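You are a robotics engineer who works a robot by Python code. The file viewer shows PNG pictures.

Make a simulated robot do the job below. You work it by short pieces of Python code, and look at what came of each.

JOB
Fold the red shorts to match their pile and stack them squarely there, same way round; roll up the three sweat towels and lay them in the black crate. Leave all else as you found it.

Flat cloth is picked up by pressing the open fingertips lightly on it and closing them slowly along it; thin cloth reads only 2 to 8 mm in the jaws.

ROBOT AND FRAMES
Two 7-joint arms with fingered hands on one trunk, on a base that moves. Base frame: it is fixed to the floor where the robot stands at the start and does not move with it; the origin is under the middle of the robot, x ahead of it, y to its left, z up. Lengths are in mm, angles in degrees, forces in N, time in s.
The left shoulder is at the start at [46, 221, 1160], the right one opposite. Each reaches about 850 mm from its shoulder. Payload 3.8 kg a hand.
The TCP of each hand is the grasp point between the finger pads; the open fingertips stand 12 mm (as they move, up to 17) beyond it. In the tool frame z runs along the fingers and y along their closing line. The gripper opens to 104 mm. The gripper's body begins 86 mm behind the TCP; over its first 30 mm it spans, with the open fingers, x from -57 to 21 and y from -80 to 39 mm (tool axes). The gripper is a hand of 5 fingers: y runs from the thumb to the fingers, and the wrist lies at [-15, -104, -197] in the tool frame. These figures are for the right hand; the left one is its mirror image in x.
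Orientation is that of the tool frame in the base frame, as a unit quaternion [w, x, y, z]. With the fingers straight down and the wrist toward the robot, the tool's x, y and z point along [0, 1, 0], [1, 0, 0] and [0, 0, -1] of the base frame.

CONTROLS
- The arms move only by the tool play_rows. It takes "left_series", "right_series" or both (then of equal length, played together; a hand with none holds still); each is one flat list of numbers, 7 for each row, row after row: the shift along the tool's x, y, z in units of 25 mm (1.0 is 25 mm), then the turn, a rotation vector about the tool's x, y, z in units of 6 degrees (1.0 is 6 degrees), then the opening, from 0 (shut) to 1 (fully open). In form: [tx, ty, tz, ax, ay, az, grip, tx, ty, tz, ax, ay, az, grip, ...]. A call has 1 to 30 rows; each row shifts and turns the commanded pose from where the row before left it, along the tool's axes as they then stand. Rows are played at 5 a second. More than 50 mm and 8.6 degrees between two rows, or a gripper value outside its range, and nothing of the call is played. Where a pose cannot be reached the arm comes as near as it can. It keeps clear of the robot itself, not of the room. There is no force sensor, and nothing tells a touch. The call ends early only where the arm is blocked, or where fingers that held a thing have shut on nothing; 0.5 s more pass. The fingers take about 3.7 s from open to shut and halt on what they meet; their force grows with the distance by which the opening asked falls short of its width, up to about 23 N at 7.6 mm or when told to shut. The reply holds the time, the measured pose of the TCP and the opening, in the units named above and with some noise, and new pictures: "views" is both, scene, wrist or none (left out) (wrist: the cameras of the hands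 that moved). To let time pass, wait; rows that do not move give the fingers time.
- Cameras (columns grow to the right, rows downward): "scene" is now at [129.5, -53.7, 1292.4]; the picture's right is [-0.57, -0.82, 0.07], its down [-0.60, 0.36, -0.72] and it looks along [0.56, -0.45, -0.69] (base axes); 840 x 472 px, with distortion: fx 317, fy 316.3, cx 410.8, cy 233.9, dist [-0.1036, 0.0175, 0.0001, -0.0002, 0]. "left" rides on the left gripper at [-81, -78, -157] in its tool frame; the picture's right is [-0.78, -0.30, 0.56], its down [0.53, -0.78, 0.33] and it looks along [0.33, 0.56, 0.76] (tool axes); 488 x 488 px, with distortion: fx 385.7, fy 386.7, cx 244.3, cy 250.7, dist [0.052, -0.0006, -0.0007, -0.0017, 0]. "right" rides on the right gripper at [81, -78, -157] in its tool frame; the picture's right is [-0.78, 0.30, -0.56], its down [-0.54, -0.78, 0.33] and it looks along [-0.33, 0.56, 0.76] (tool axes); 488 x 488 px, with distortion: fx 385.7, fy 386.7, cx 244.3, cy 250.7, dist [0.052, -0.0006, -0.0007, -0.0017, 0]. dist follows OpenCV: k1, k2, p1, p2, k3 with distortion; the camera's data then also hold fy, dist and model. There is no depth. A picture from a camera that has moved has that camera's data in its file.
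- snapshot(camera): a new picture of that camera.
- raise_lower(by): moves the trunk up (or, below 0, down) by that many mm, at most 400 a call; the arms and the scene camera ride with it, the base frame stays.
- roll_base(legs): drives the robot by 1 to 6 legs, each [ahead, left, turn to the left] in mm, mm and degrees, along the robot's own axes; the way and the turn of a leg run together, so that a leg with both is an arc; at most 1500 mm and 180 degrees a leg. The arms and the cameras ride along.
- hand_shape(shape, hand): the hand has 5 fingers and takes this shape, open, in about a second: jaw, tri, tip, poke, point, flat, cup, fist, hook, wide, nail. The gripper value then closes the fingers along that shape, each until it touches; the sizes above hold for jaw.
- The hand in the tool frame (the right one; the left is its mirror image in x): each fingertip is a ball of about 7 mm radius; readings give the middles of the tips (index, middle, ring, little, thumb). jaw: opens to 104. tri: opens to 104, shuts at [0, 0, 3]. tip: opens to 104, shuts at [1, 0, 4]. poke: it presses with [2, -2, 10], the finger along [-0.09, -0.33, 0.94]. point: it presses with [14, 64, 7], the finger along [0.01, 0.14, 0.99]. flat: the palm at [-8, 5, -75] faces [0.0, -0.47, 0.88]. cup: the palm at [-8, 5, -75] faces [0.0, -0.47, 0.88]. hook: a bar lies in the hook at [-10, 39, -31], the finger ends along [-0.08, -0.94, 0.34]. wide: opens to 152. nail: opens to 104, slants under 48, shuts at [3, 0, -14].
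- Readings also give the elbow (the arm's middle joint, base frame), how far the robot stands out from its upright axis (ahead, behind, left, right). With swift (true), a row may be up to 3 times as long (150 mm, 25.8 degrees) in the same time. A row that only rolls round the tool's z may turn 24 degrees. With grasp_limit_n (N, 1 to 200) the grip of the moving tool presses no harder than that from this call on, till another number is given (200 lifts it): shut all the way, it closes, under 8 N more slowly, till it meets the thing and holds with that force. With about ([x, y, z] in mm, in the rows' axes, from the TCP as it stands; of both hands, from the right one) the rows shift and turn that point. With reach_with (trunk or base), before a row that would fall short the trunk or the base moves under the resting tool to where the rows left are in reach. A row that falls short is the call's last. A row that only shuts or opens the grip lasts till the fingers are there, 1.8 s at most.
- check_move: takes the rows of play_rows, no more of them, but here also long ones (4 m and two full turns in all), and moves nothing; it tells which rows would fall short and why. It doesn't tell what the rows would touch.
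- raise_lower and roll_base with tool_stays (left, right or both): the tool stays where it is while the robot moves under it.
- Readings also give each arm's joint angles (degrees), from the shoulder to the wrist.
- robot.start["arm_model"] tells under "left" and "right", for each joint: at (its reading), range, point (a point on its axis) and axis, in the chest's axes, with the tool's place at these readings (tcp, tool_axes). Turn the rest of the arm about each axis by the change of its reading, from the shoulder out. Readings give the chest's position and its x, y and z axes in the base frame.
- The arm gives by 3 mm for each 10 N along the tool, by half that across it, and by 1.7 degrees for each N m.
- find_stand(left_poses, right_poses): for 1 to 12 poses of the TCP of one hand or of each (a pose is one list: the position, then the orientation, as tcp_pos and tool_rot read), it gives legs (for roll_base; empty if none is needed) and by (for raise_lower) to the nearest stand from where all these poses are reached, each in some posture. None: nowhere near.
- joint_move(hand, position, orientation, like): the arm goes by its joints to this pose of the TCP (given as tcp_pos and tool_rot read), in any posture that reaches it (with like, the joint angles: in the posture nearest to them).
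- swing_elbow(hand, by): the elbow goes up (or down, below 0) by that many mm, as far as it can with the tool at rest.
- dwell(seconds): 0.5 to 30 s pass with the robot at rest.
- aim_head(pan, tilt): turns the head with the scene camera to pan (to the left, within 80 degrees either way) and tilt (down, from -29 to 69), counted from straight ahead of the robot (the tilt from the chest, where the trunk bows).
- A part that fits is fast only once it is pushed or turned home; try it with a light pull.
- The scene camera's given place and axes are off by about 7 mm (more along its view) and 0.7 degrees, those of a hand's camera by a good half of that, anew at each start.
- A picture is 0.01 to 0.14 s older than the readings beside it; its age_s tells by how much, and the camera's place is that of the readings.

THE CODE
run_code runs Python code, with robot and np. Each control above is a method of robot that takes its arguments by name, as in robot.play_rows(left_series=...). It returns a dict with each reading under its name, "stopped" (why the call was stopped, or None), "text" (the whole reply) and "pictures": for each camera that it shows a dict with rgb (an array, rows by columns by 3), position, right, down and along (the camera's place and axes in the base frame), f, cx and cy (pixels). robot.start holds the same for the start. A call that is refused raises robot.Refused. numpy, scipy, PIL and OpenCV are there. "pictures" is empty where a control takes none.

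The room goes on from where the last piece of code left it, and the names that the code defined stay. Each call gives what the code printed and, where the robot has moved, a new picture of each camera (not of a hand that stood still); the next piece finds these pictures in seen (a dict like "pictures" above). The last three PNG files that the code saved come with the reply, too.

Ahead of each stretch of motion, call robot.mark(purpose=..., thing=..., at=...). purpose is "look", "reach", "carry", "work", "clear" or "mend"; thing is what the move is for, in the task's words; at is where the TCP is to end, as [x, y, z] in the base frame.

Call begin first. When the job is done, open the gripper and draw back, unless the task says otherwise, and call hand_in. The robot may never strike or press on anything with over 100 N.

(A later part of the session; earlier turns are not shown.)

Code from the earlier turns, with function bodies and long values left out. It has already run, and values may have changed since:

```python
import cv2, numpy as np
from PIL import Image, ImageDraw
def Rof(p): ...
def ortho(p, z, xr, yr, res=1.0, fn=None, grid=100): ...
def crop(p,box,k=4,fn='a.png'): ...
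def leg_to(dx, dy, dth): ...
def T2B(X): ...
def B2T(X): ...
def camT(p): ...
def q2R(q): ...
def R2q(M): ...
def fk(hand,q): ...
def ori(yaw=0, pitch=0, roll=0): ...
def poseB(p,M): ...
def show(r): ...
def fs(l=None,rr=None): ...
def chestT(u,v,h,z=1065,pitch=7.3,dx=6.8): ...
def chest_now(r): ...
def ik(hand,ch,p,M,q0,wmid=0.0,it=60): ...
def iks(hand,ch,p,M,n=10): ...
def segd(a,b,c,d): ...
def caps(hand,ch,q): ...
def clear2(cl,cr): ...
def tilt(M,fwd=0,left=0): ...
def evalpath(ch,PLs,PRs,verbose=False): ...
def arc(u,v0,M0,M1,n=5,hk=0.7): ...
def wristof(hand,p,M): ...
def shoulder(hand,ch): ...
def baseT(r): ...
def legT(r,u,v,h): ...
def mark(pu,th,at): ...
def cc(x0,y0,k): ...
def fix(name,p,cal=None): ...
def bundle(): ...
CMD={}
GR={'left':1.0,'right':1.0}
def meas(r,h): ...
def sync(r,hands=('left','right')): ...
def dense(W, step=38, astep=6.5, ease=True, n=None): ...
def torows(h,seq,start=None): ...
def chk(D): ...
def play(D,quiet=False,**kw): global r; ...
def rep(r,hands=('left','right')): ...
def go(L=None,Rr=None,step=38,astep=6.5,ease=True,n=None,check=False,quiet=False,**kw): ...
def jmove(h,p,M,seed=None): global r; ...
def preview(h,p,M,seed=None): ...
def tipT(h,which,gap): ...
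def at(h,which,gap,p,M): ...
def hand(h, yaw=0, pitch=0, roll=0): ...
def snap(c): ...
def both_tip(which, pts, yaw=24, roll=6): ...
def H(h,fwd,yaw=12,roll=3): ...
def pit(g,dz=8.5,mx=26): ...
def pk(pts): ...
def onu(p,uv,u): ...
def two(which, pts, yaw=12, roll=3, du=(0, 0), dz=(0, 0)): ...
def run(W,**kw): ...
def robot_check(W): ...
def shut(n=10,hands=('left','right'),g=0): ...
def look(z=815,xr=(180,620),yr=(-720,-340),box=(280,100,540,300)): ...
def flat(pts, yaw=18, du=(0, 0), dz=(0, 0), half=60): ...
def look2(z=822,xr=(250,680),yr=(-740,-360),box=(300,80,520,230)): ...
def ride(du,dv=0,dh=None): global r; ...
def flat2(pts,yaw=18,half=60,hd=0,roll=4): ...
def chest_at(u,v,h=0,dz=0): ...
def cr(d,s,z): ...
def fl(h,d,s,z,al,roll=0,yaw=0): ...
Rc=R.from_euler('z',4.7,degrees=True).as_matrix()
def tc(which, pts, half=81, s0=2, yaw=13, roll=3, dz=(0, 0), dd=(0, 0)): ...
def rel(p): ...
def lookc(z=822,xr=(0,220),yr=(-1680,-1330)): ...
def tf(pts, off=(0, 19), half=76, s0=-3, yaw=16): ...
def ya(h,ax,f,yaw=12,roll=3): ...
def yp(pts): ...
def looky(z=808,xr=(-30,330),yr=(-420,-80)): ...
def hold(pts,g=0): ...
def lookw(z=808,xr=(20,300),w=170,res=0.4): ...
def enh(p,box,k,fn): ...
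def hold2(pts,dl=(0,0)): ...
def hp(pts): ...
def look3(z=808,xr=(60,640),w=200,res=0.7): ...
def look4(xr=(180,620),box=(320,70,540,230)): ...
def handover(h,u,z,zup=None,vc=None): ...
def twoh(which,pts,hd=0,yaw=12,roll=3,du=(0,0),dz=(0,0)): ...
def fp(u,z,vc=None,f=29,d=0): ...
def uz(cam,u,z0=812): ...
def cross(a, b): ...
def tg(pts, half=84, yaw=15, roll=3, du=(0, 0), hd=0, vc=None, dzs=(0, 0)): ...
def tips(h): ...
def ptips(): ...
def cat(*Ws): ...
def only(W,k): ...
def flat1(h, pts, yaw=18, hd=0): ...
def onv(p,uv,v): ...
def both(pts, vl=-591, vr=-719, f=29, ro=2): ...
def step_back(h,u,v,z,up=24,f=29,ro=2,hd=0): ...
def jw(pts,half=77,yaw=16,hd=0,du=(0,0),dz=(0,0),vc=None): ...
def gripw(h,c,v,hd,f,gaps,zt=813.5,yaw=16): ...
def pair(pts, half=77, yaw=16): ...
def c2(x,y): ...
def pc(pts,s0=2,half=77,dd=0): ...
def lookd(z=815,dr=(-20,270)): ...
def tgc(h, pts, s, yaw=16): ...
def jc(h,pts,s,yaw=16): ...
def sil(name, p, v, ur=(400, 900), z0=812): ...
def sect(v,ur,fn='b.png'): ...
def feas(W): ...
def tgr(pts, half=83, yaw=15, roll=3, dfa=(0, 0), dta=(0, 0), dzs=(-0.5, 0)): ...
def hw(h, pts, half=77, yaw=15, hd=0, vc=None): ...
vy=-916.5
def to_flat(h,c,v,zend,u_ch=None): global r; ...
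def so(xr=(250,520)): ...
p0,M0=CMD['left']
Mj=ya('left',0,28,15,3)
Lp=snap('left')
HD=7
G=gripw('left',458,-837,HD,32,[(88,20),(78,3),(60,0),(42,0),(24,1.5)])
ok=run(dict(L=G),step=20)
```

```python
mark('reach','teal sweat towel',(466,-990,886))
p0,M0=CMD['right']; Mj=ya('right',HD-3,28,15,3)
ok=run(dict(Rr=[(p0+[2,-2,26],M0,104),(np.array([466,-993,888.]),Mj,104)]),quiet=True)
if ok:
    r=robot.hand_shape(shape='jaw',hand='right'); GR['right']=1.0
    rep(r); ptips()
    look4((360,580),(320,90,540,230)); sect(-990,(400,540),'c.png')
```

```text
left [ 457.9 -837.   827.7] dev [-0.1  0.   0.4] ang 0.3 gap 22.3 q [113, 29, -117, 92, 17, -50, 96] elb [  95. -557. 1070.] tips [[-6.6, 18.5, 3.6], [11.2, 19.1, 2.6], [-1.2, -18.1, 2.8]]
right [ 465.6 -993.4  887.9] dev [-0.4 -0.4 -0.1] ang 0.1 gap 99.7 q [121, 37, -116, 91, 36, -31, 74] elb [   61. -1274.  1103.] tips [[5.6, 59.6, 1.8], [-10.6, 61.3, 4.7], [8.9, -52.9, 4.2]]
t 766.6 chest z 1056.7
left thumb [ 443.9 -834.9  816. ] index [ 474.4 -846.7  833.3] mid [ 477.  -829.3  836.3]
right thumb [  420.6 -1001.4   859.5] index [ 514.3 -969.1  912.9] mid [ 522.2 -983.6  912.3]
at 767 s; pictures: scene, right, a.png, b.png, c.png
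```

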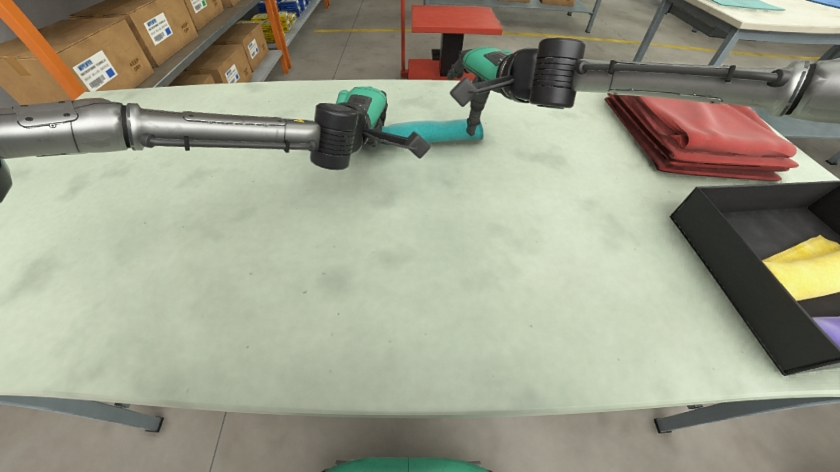

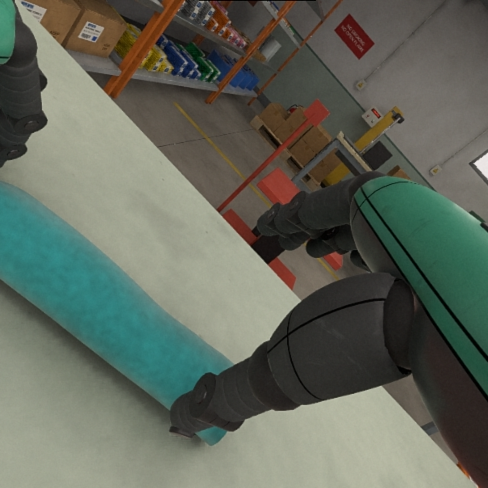

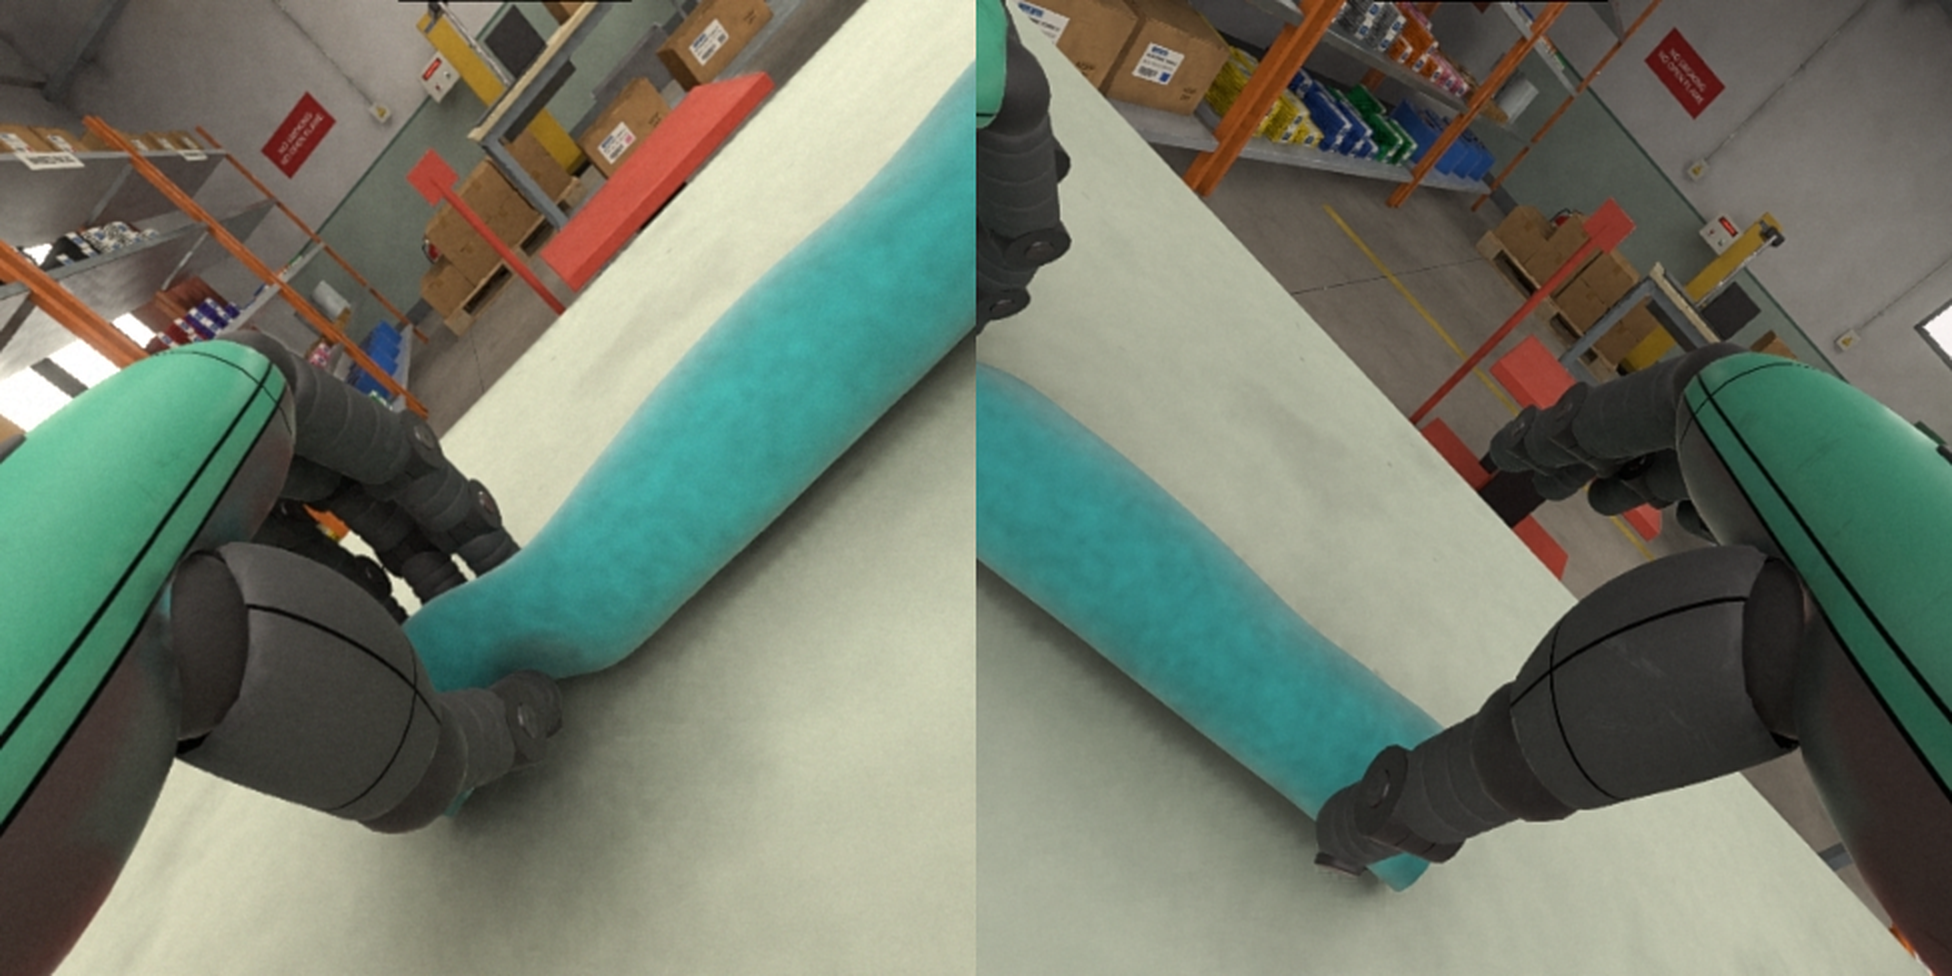

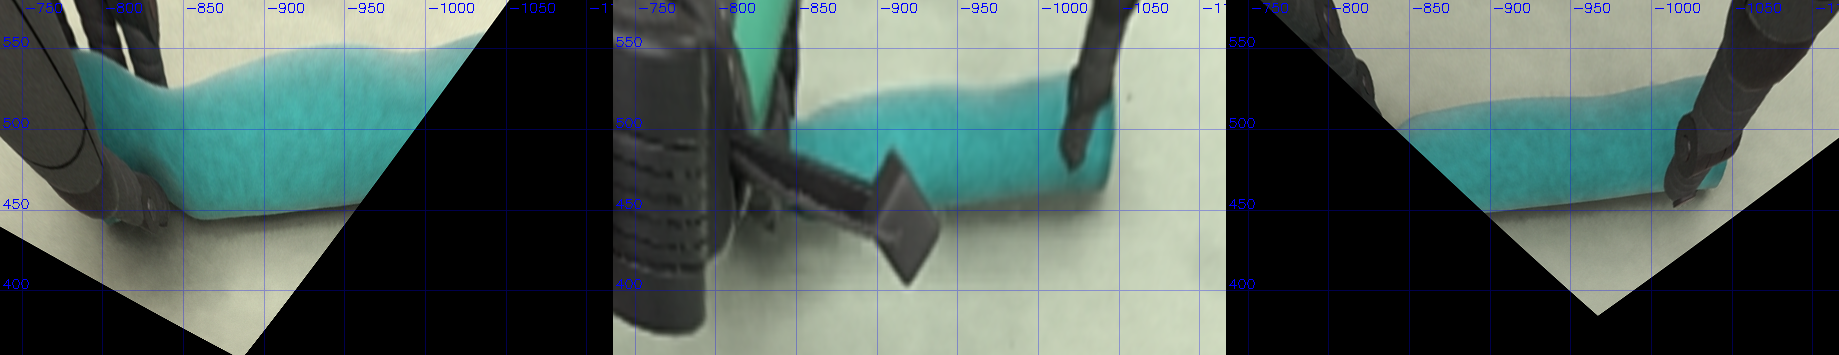

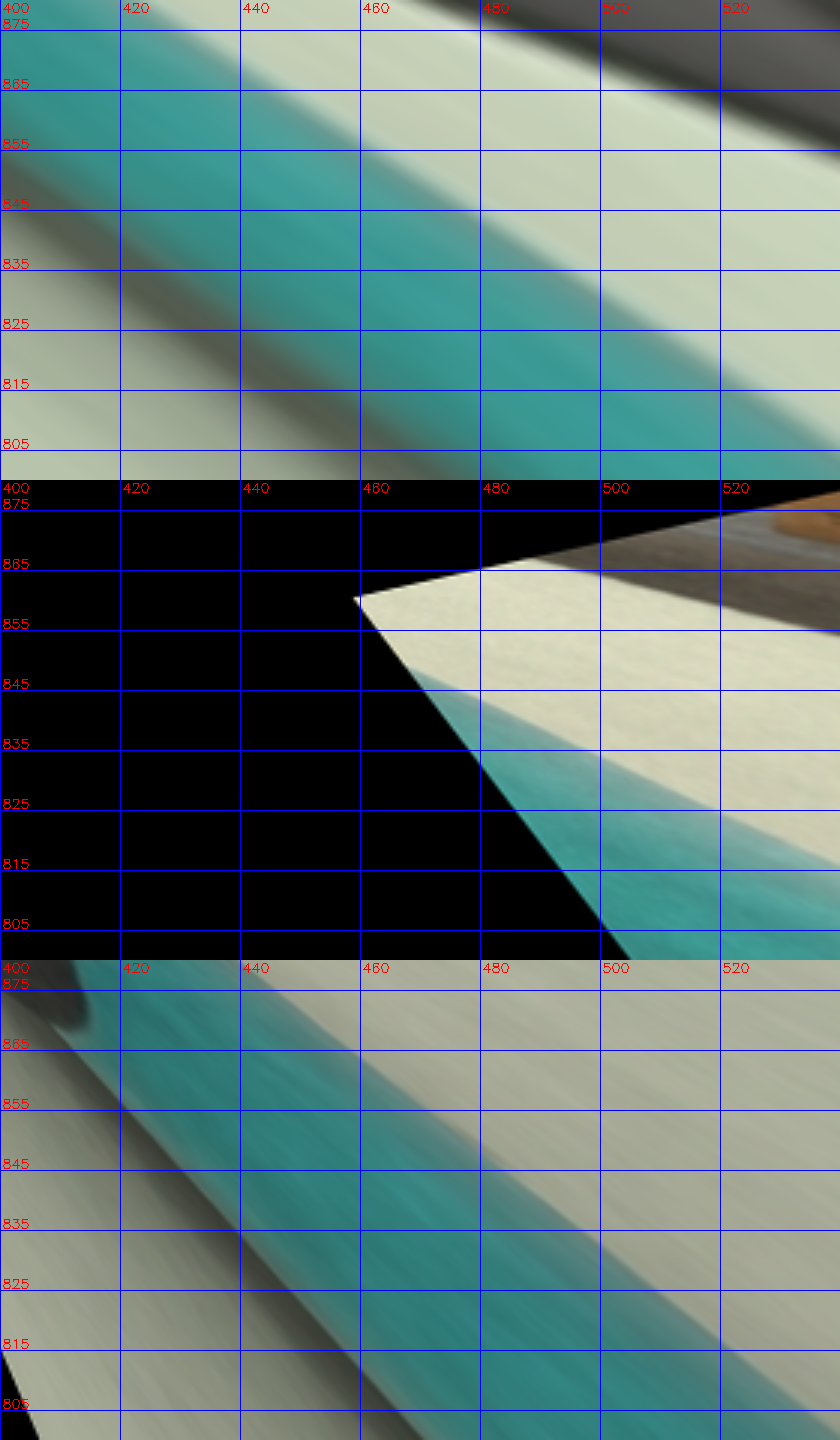

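```python
mark('reach','teal sweat towel',(479,-989,826))
G=gripw('right',479,-989,HD,32,[(88,20),(78,3),(60,0),(42,0),(20,1.5)])
pL,ML=CMD['left']; GL=gripw('left',458,-837,HD,32,[(20,1.5)])[0]
ok=run(dict(Rr=G,L=[(pL,ML,24)]*4+[GL]),step=20); ptips()
look4((360,580),(320,90,540,230))
```

```text
left [ 457.8 -837.1  827.2] dev [-0.2 -0.1  0.9] ang 0.3 gap 17.6 q [113, 29, -117, 92, 17, -50, 96] elb [  95. -557. 1070.] tips [[-5.9, 17.2, 4.2], [11.1, 18.2, 3.6], [-0.8, -16.0, 2.3]]
right [ 478.4 -989.2  827.6] dev [-0.6 -0.2  1.3] ang 0.1 gap 19.1 q [108, 37, -110, 86, 16, -26, 81] elb [   69. -1273.  1046.] tips [[5.1, 17.1, 3.8], [-10.8, 16.3, 4.5], [1.2, -16.5, 3.4]]
t 771.2 chest z 1056.5
left thumb [ 445.4 -835.   817. ] index [ 473.7 -845.9  831.7] mid [ 476.7 -829.3  834.5]
right thumb [ 466.9 -993.9  816.2] index [ 491.7 -977.7  832.6] mid [ 497.4 -992.6  833.2]
at 771 s; pictures: scene, right, left, c.png, a.png, b.png
```

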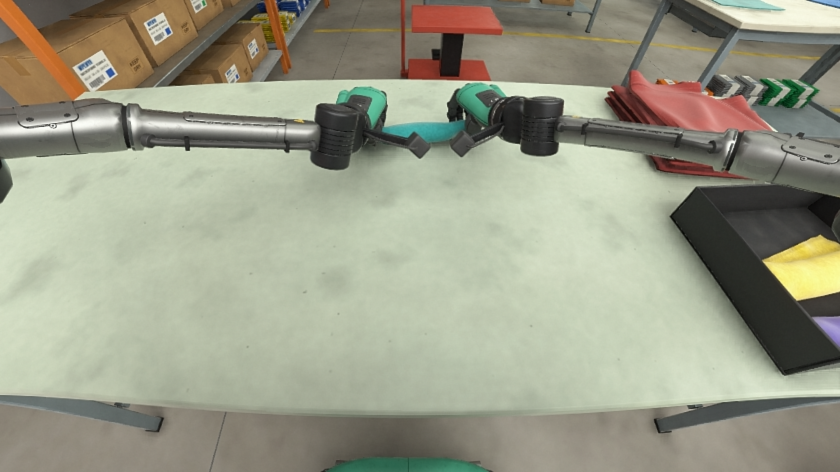

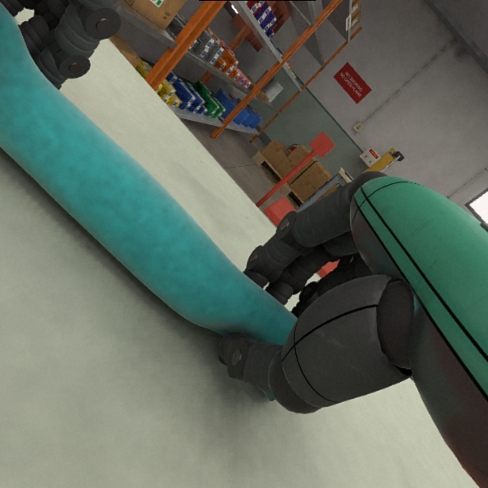

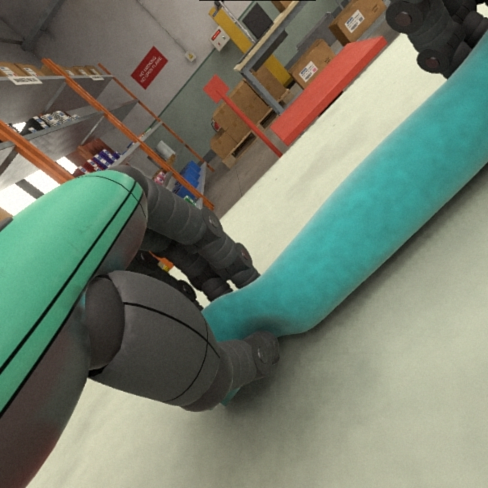

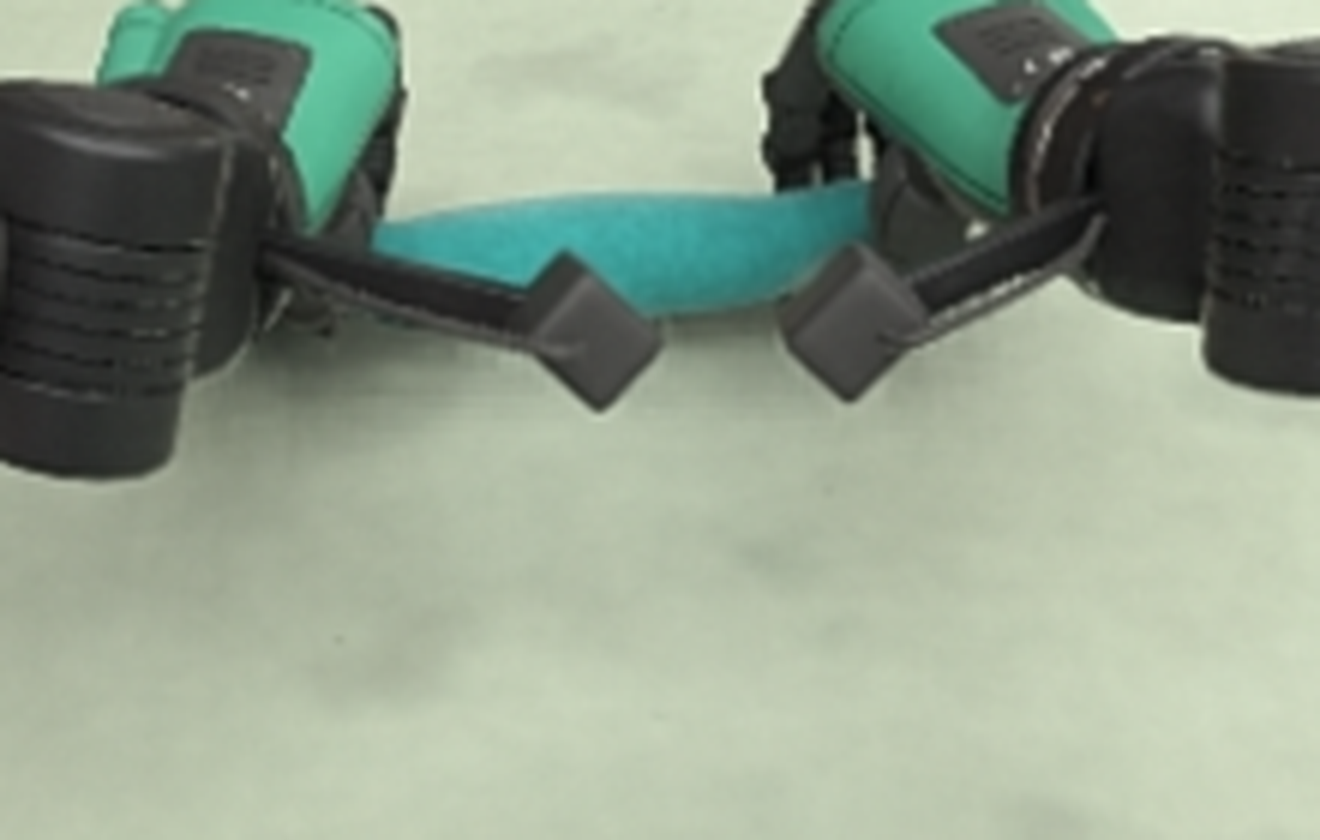

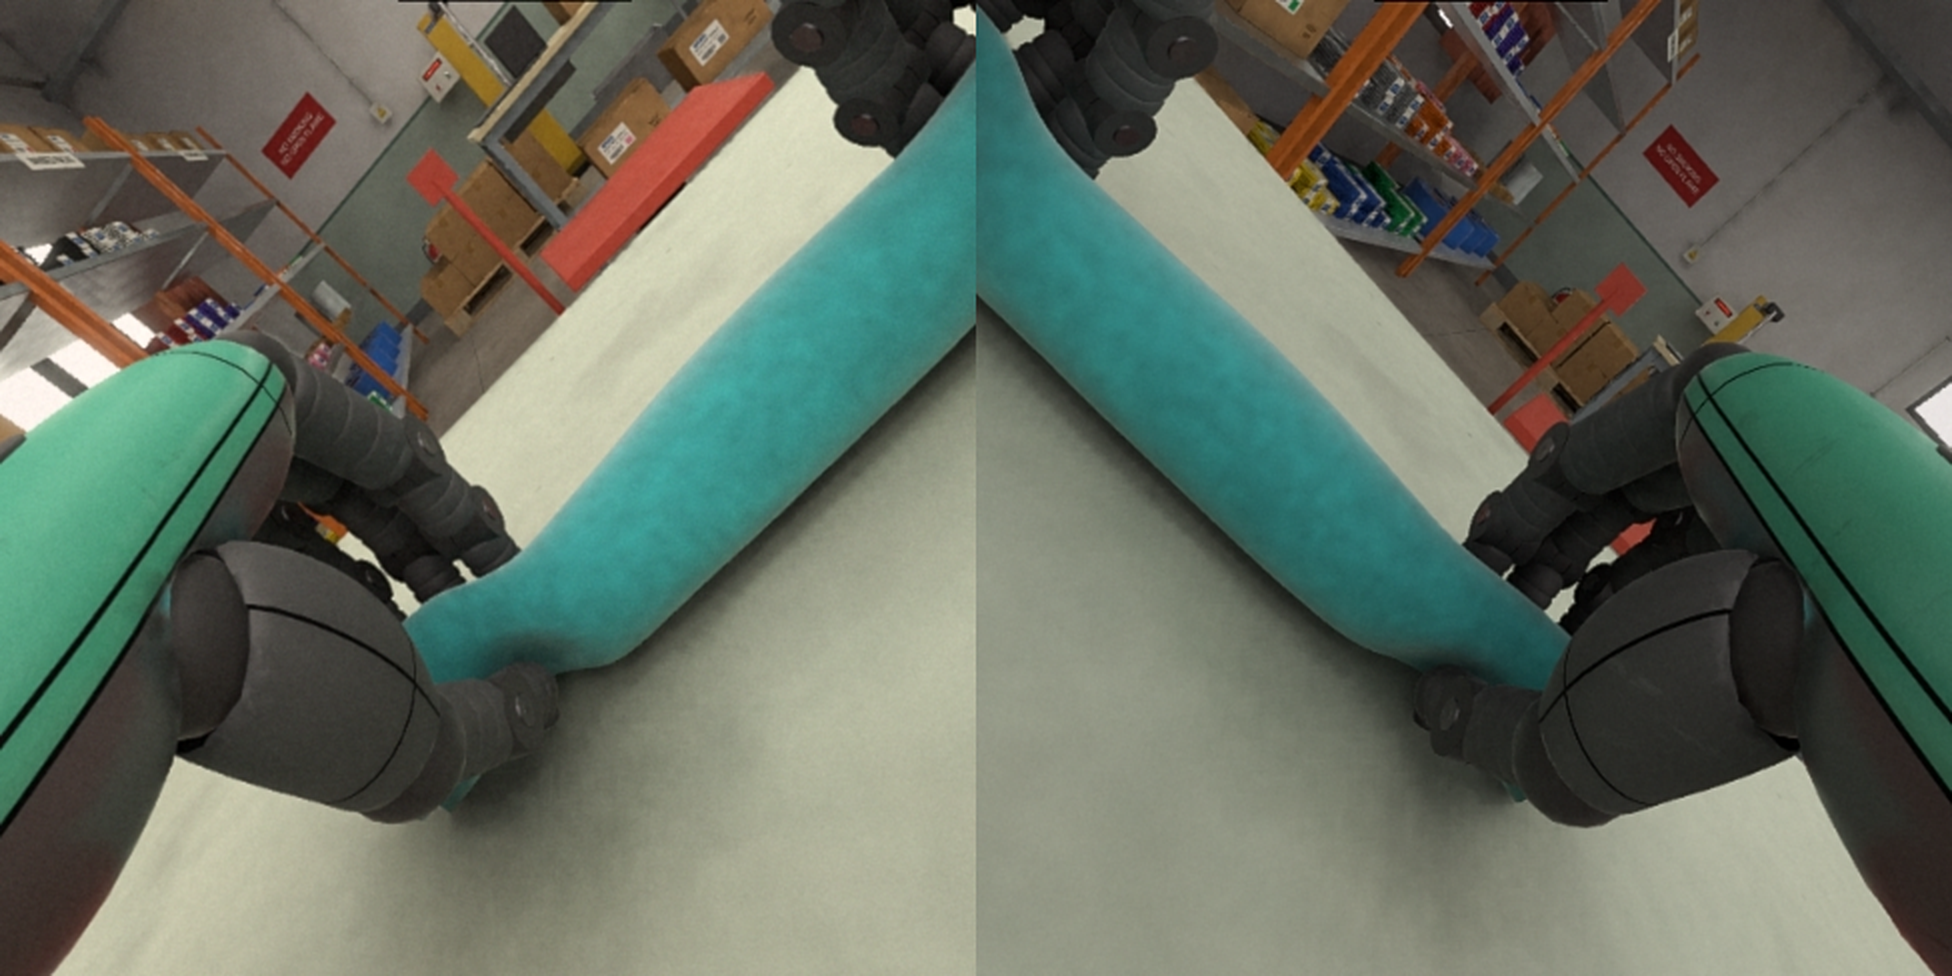

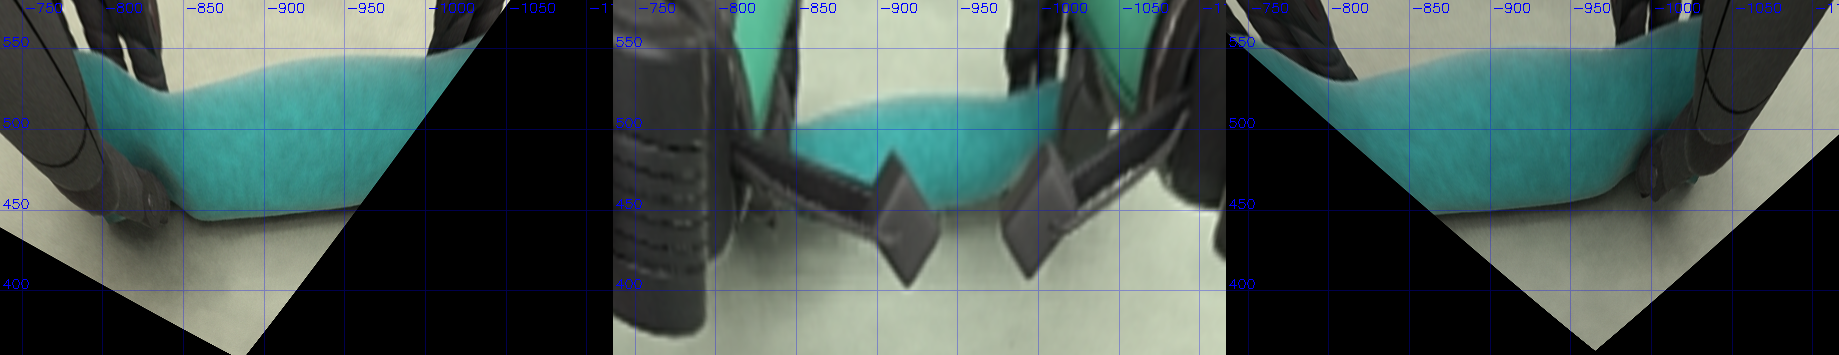

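```python
tgt=cr(205,2,1000); u0,v0,h0=baseT(r); print(tgt,u0,v0,h0)
# carrying pose: the pose over the crate, as seen from the present base
a=np.radians(h0); rel_=np.array([tgt[0]+400,tgt[1]+1400]); pre=np.array([u0,v0])+np.array([[np.cos(a),-np.sin(a)],[np.sin(a),np.cos(a)]])@rel_; print(pre)
mark('carry','teal sweat towel',tgt)
W=pair([(470,-913,842,7.6,28,28,20),(468,-916,890,7,16,16,20),(pre[0]*0.6+468*0.4,pre[1]*0.55-916*0.45,955,5.5,8,8,20),(pre[0],pre[1],1000,4.7+h0,5,5,20)],half=76.7)
ok=run(W,step=30); ptips()
S_=snap('scene'); Lp=snap('left'); Rp=snap('right')
Image.fromarray(np.hstack([Lp['rgb'],Rp['rgb']])).resize((1952,976),Image.LANCZOS).save('a.png'); crop(S_,(320,0,640,170),5,'c.png')
```

```text
[  236.1 -1487.2  1000. ] -260.4238180053699 -892.1484657922729 -0.9000000000000021
[ 374.3 -989.3]
left [ 369.5 -912.6 1000.3] dev [0.3 0.2 0.3] ang 0.3 gap 17.6 q [136, 22, -106, 87, 84, -62, 59] elb [  75. -593. 1181.] tips [[-5.5, 16.7, 3.9], [10.9, 17.3, 4.4], [-1.6, -18.1, 2.6]]
right [  378.7 -1066.4  1000.4] dev [-0.7 -0.6  0.4] ang 0.2 gap 12.2 q [146, 45, -122, 92, 104, -49, 24] elb [   -2. -1308.  1180.] tips [[5.8, 14.6, 5.7], [-10.3, 13.3, 2.9], [0.3, -19.3, 4.2]]
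t 773.8 chest z 1055.3
left thumb [ 351.7 -910.5  996.2] index [ 384.9 -921.6  998. ] mid [ 389.  -905.7  997.1]
right thumb [  360.8 -1072.5   994.6] index [  390.7 -1055.7   996.1] mid [  394.9 -1071.4   998.3]
at 774 s; pictures: scene, right, left, a.png, c.png
```

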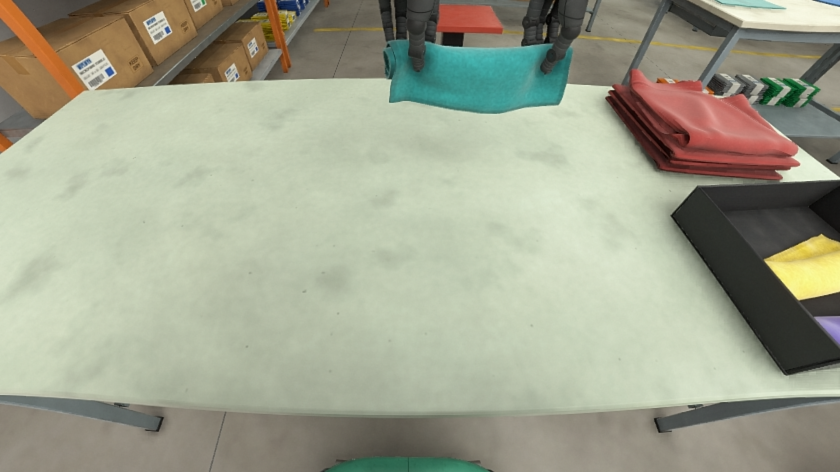

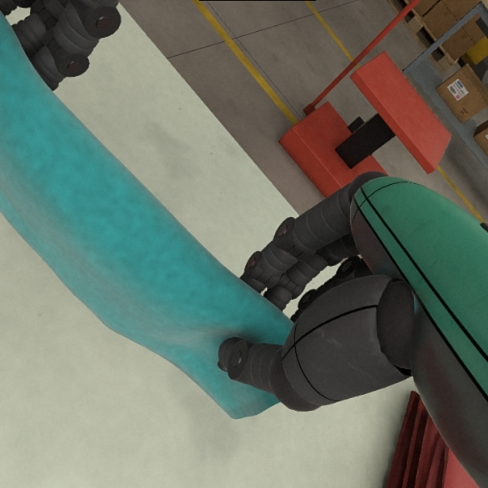

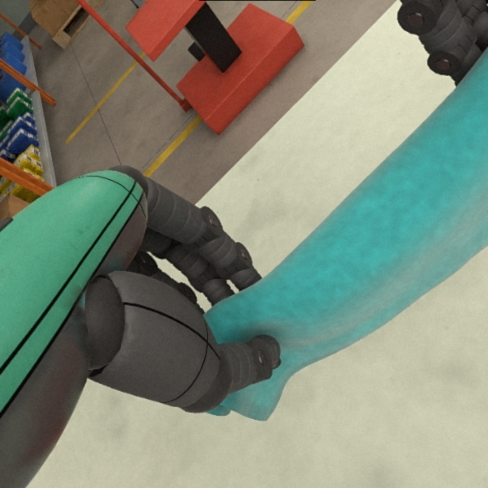

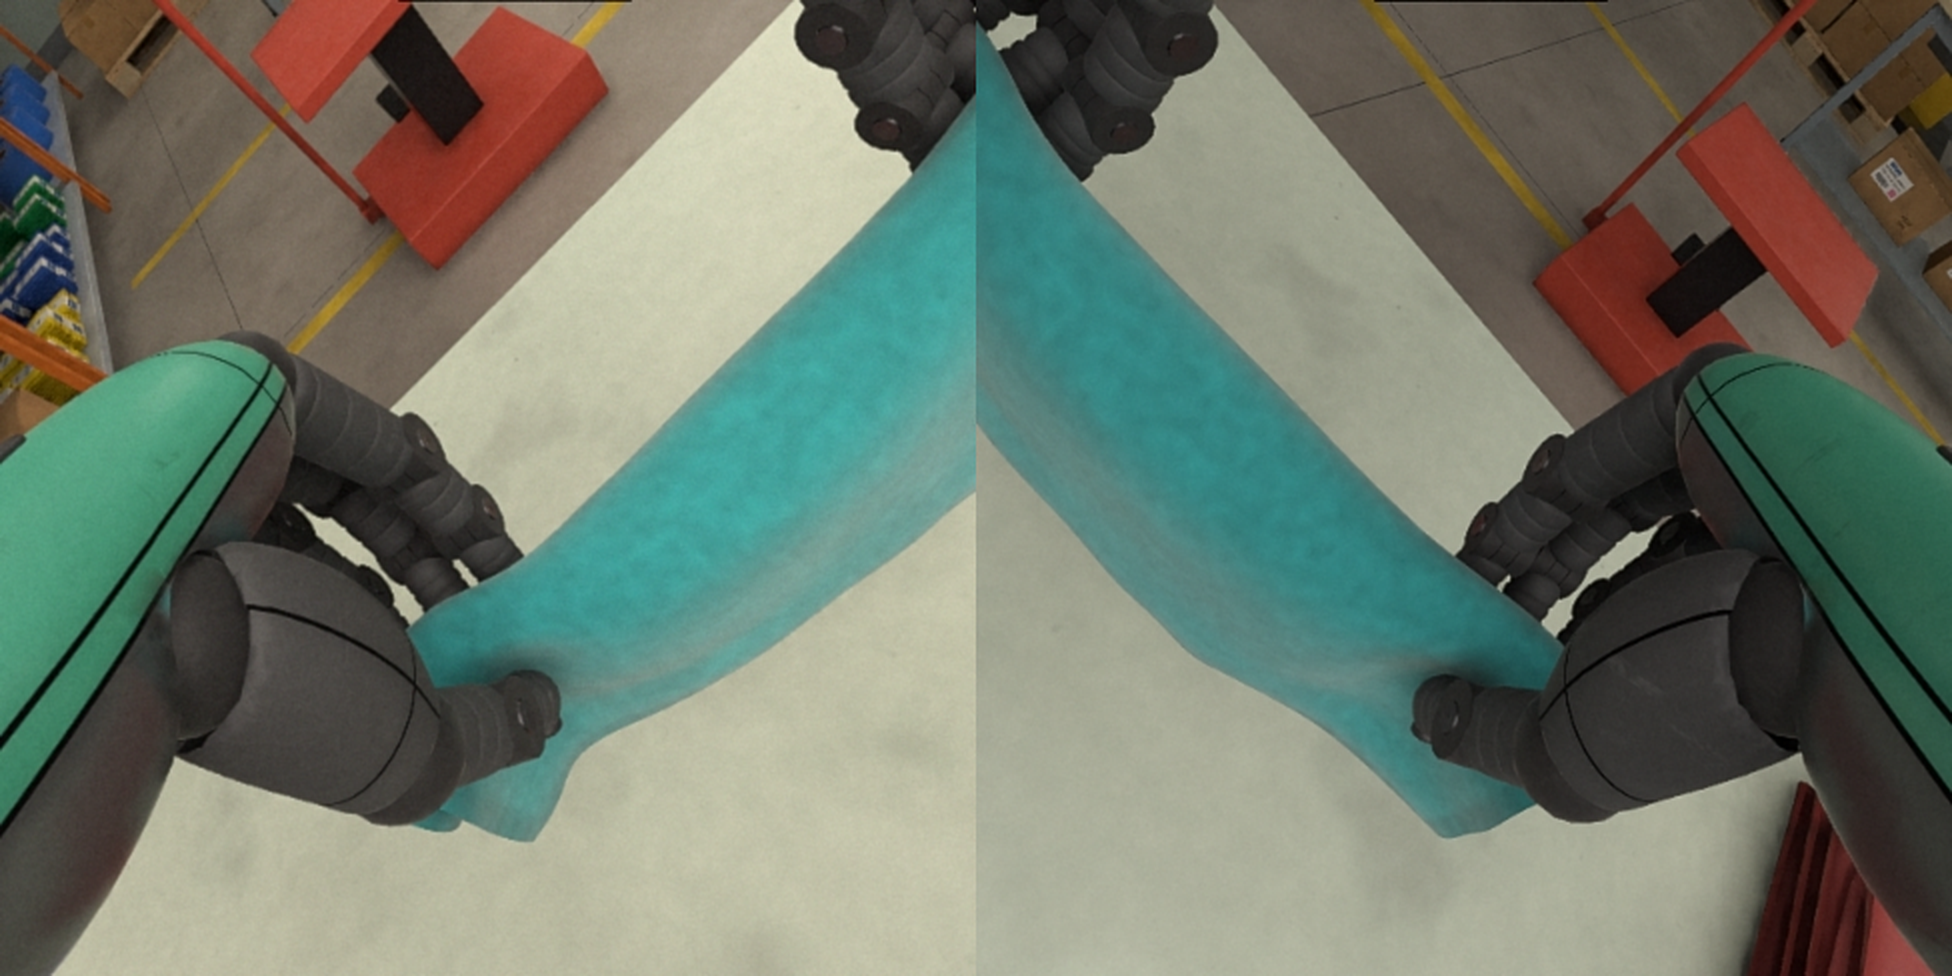

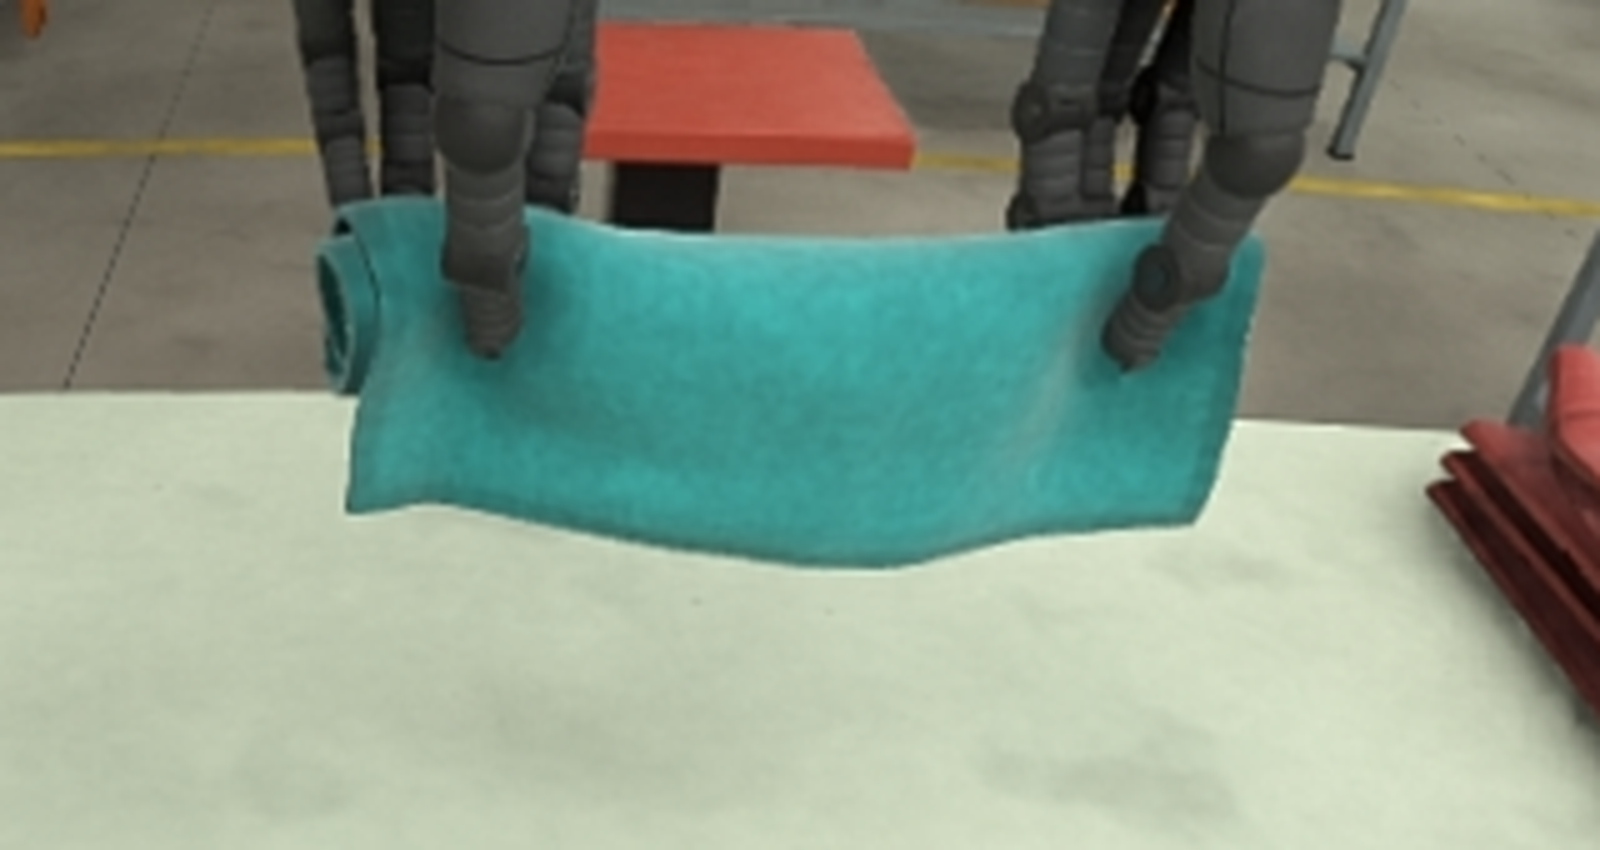

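```python
mark('carry','teal sweat towel',tgt)
r=robot.roll_base(legs=[legT(r,-400,-1400,0)]); print(r['stopped'],np.round(baseT(r),1)); sync(r); rep(r)
for h in CMD: print(h,rel(CMD[h][0]))
S_=snap('scene'); crop(S_,(330,0,650,290),5,'c.png')
q=dict(fix('scene',S_)); q['position']=Rc.T@(np.array(q['position'])-cr(0,0,0))
for k in ('right','down','along'): q[k]=Rc.T@np.array(q[k])
Image.fromarray(np.hstack([ortho(q,z,(-30,300),(-190,190),0.45,None,50) for z in (812,875)])).save('b.png')
```

```text
None [ -398.6 -1408.5    -0.2]
left [  229.  -1418.1  1000. ] dev [0. 0. 0.] ang 0.0 gap 17.6 q [136, 22, -106, 87, 84, -62, 59] elb [  -70. -1101.  1181.] tips [[-5.5, 16.7, 3.9], [10.9, 17.3, 4.4], [-1.6, -18.1, 2.6]]
right [  241.1 -1571.5  1000.4] dev [0. 0. 0.] ang 0.0 gap 11.5 q [146, 45, -122, 92, 104, -49, 24] elb [ -137. -1818.  1180.] tips [[5.8, 14.6, 5.7], [-10.3, 12.6, 3.2], [0.3, -19.3, 4.2]]
t 778.4 chest z 1055.4
left [ 204.   71. 1000.]
right [ 203.  -82. 1000.]
at 778 s; pictures: scene, right, left, c.png, b.png
```

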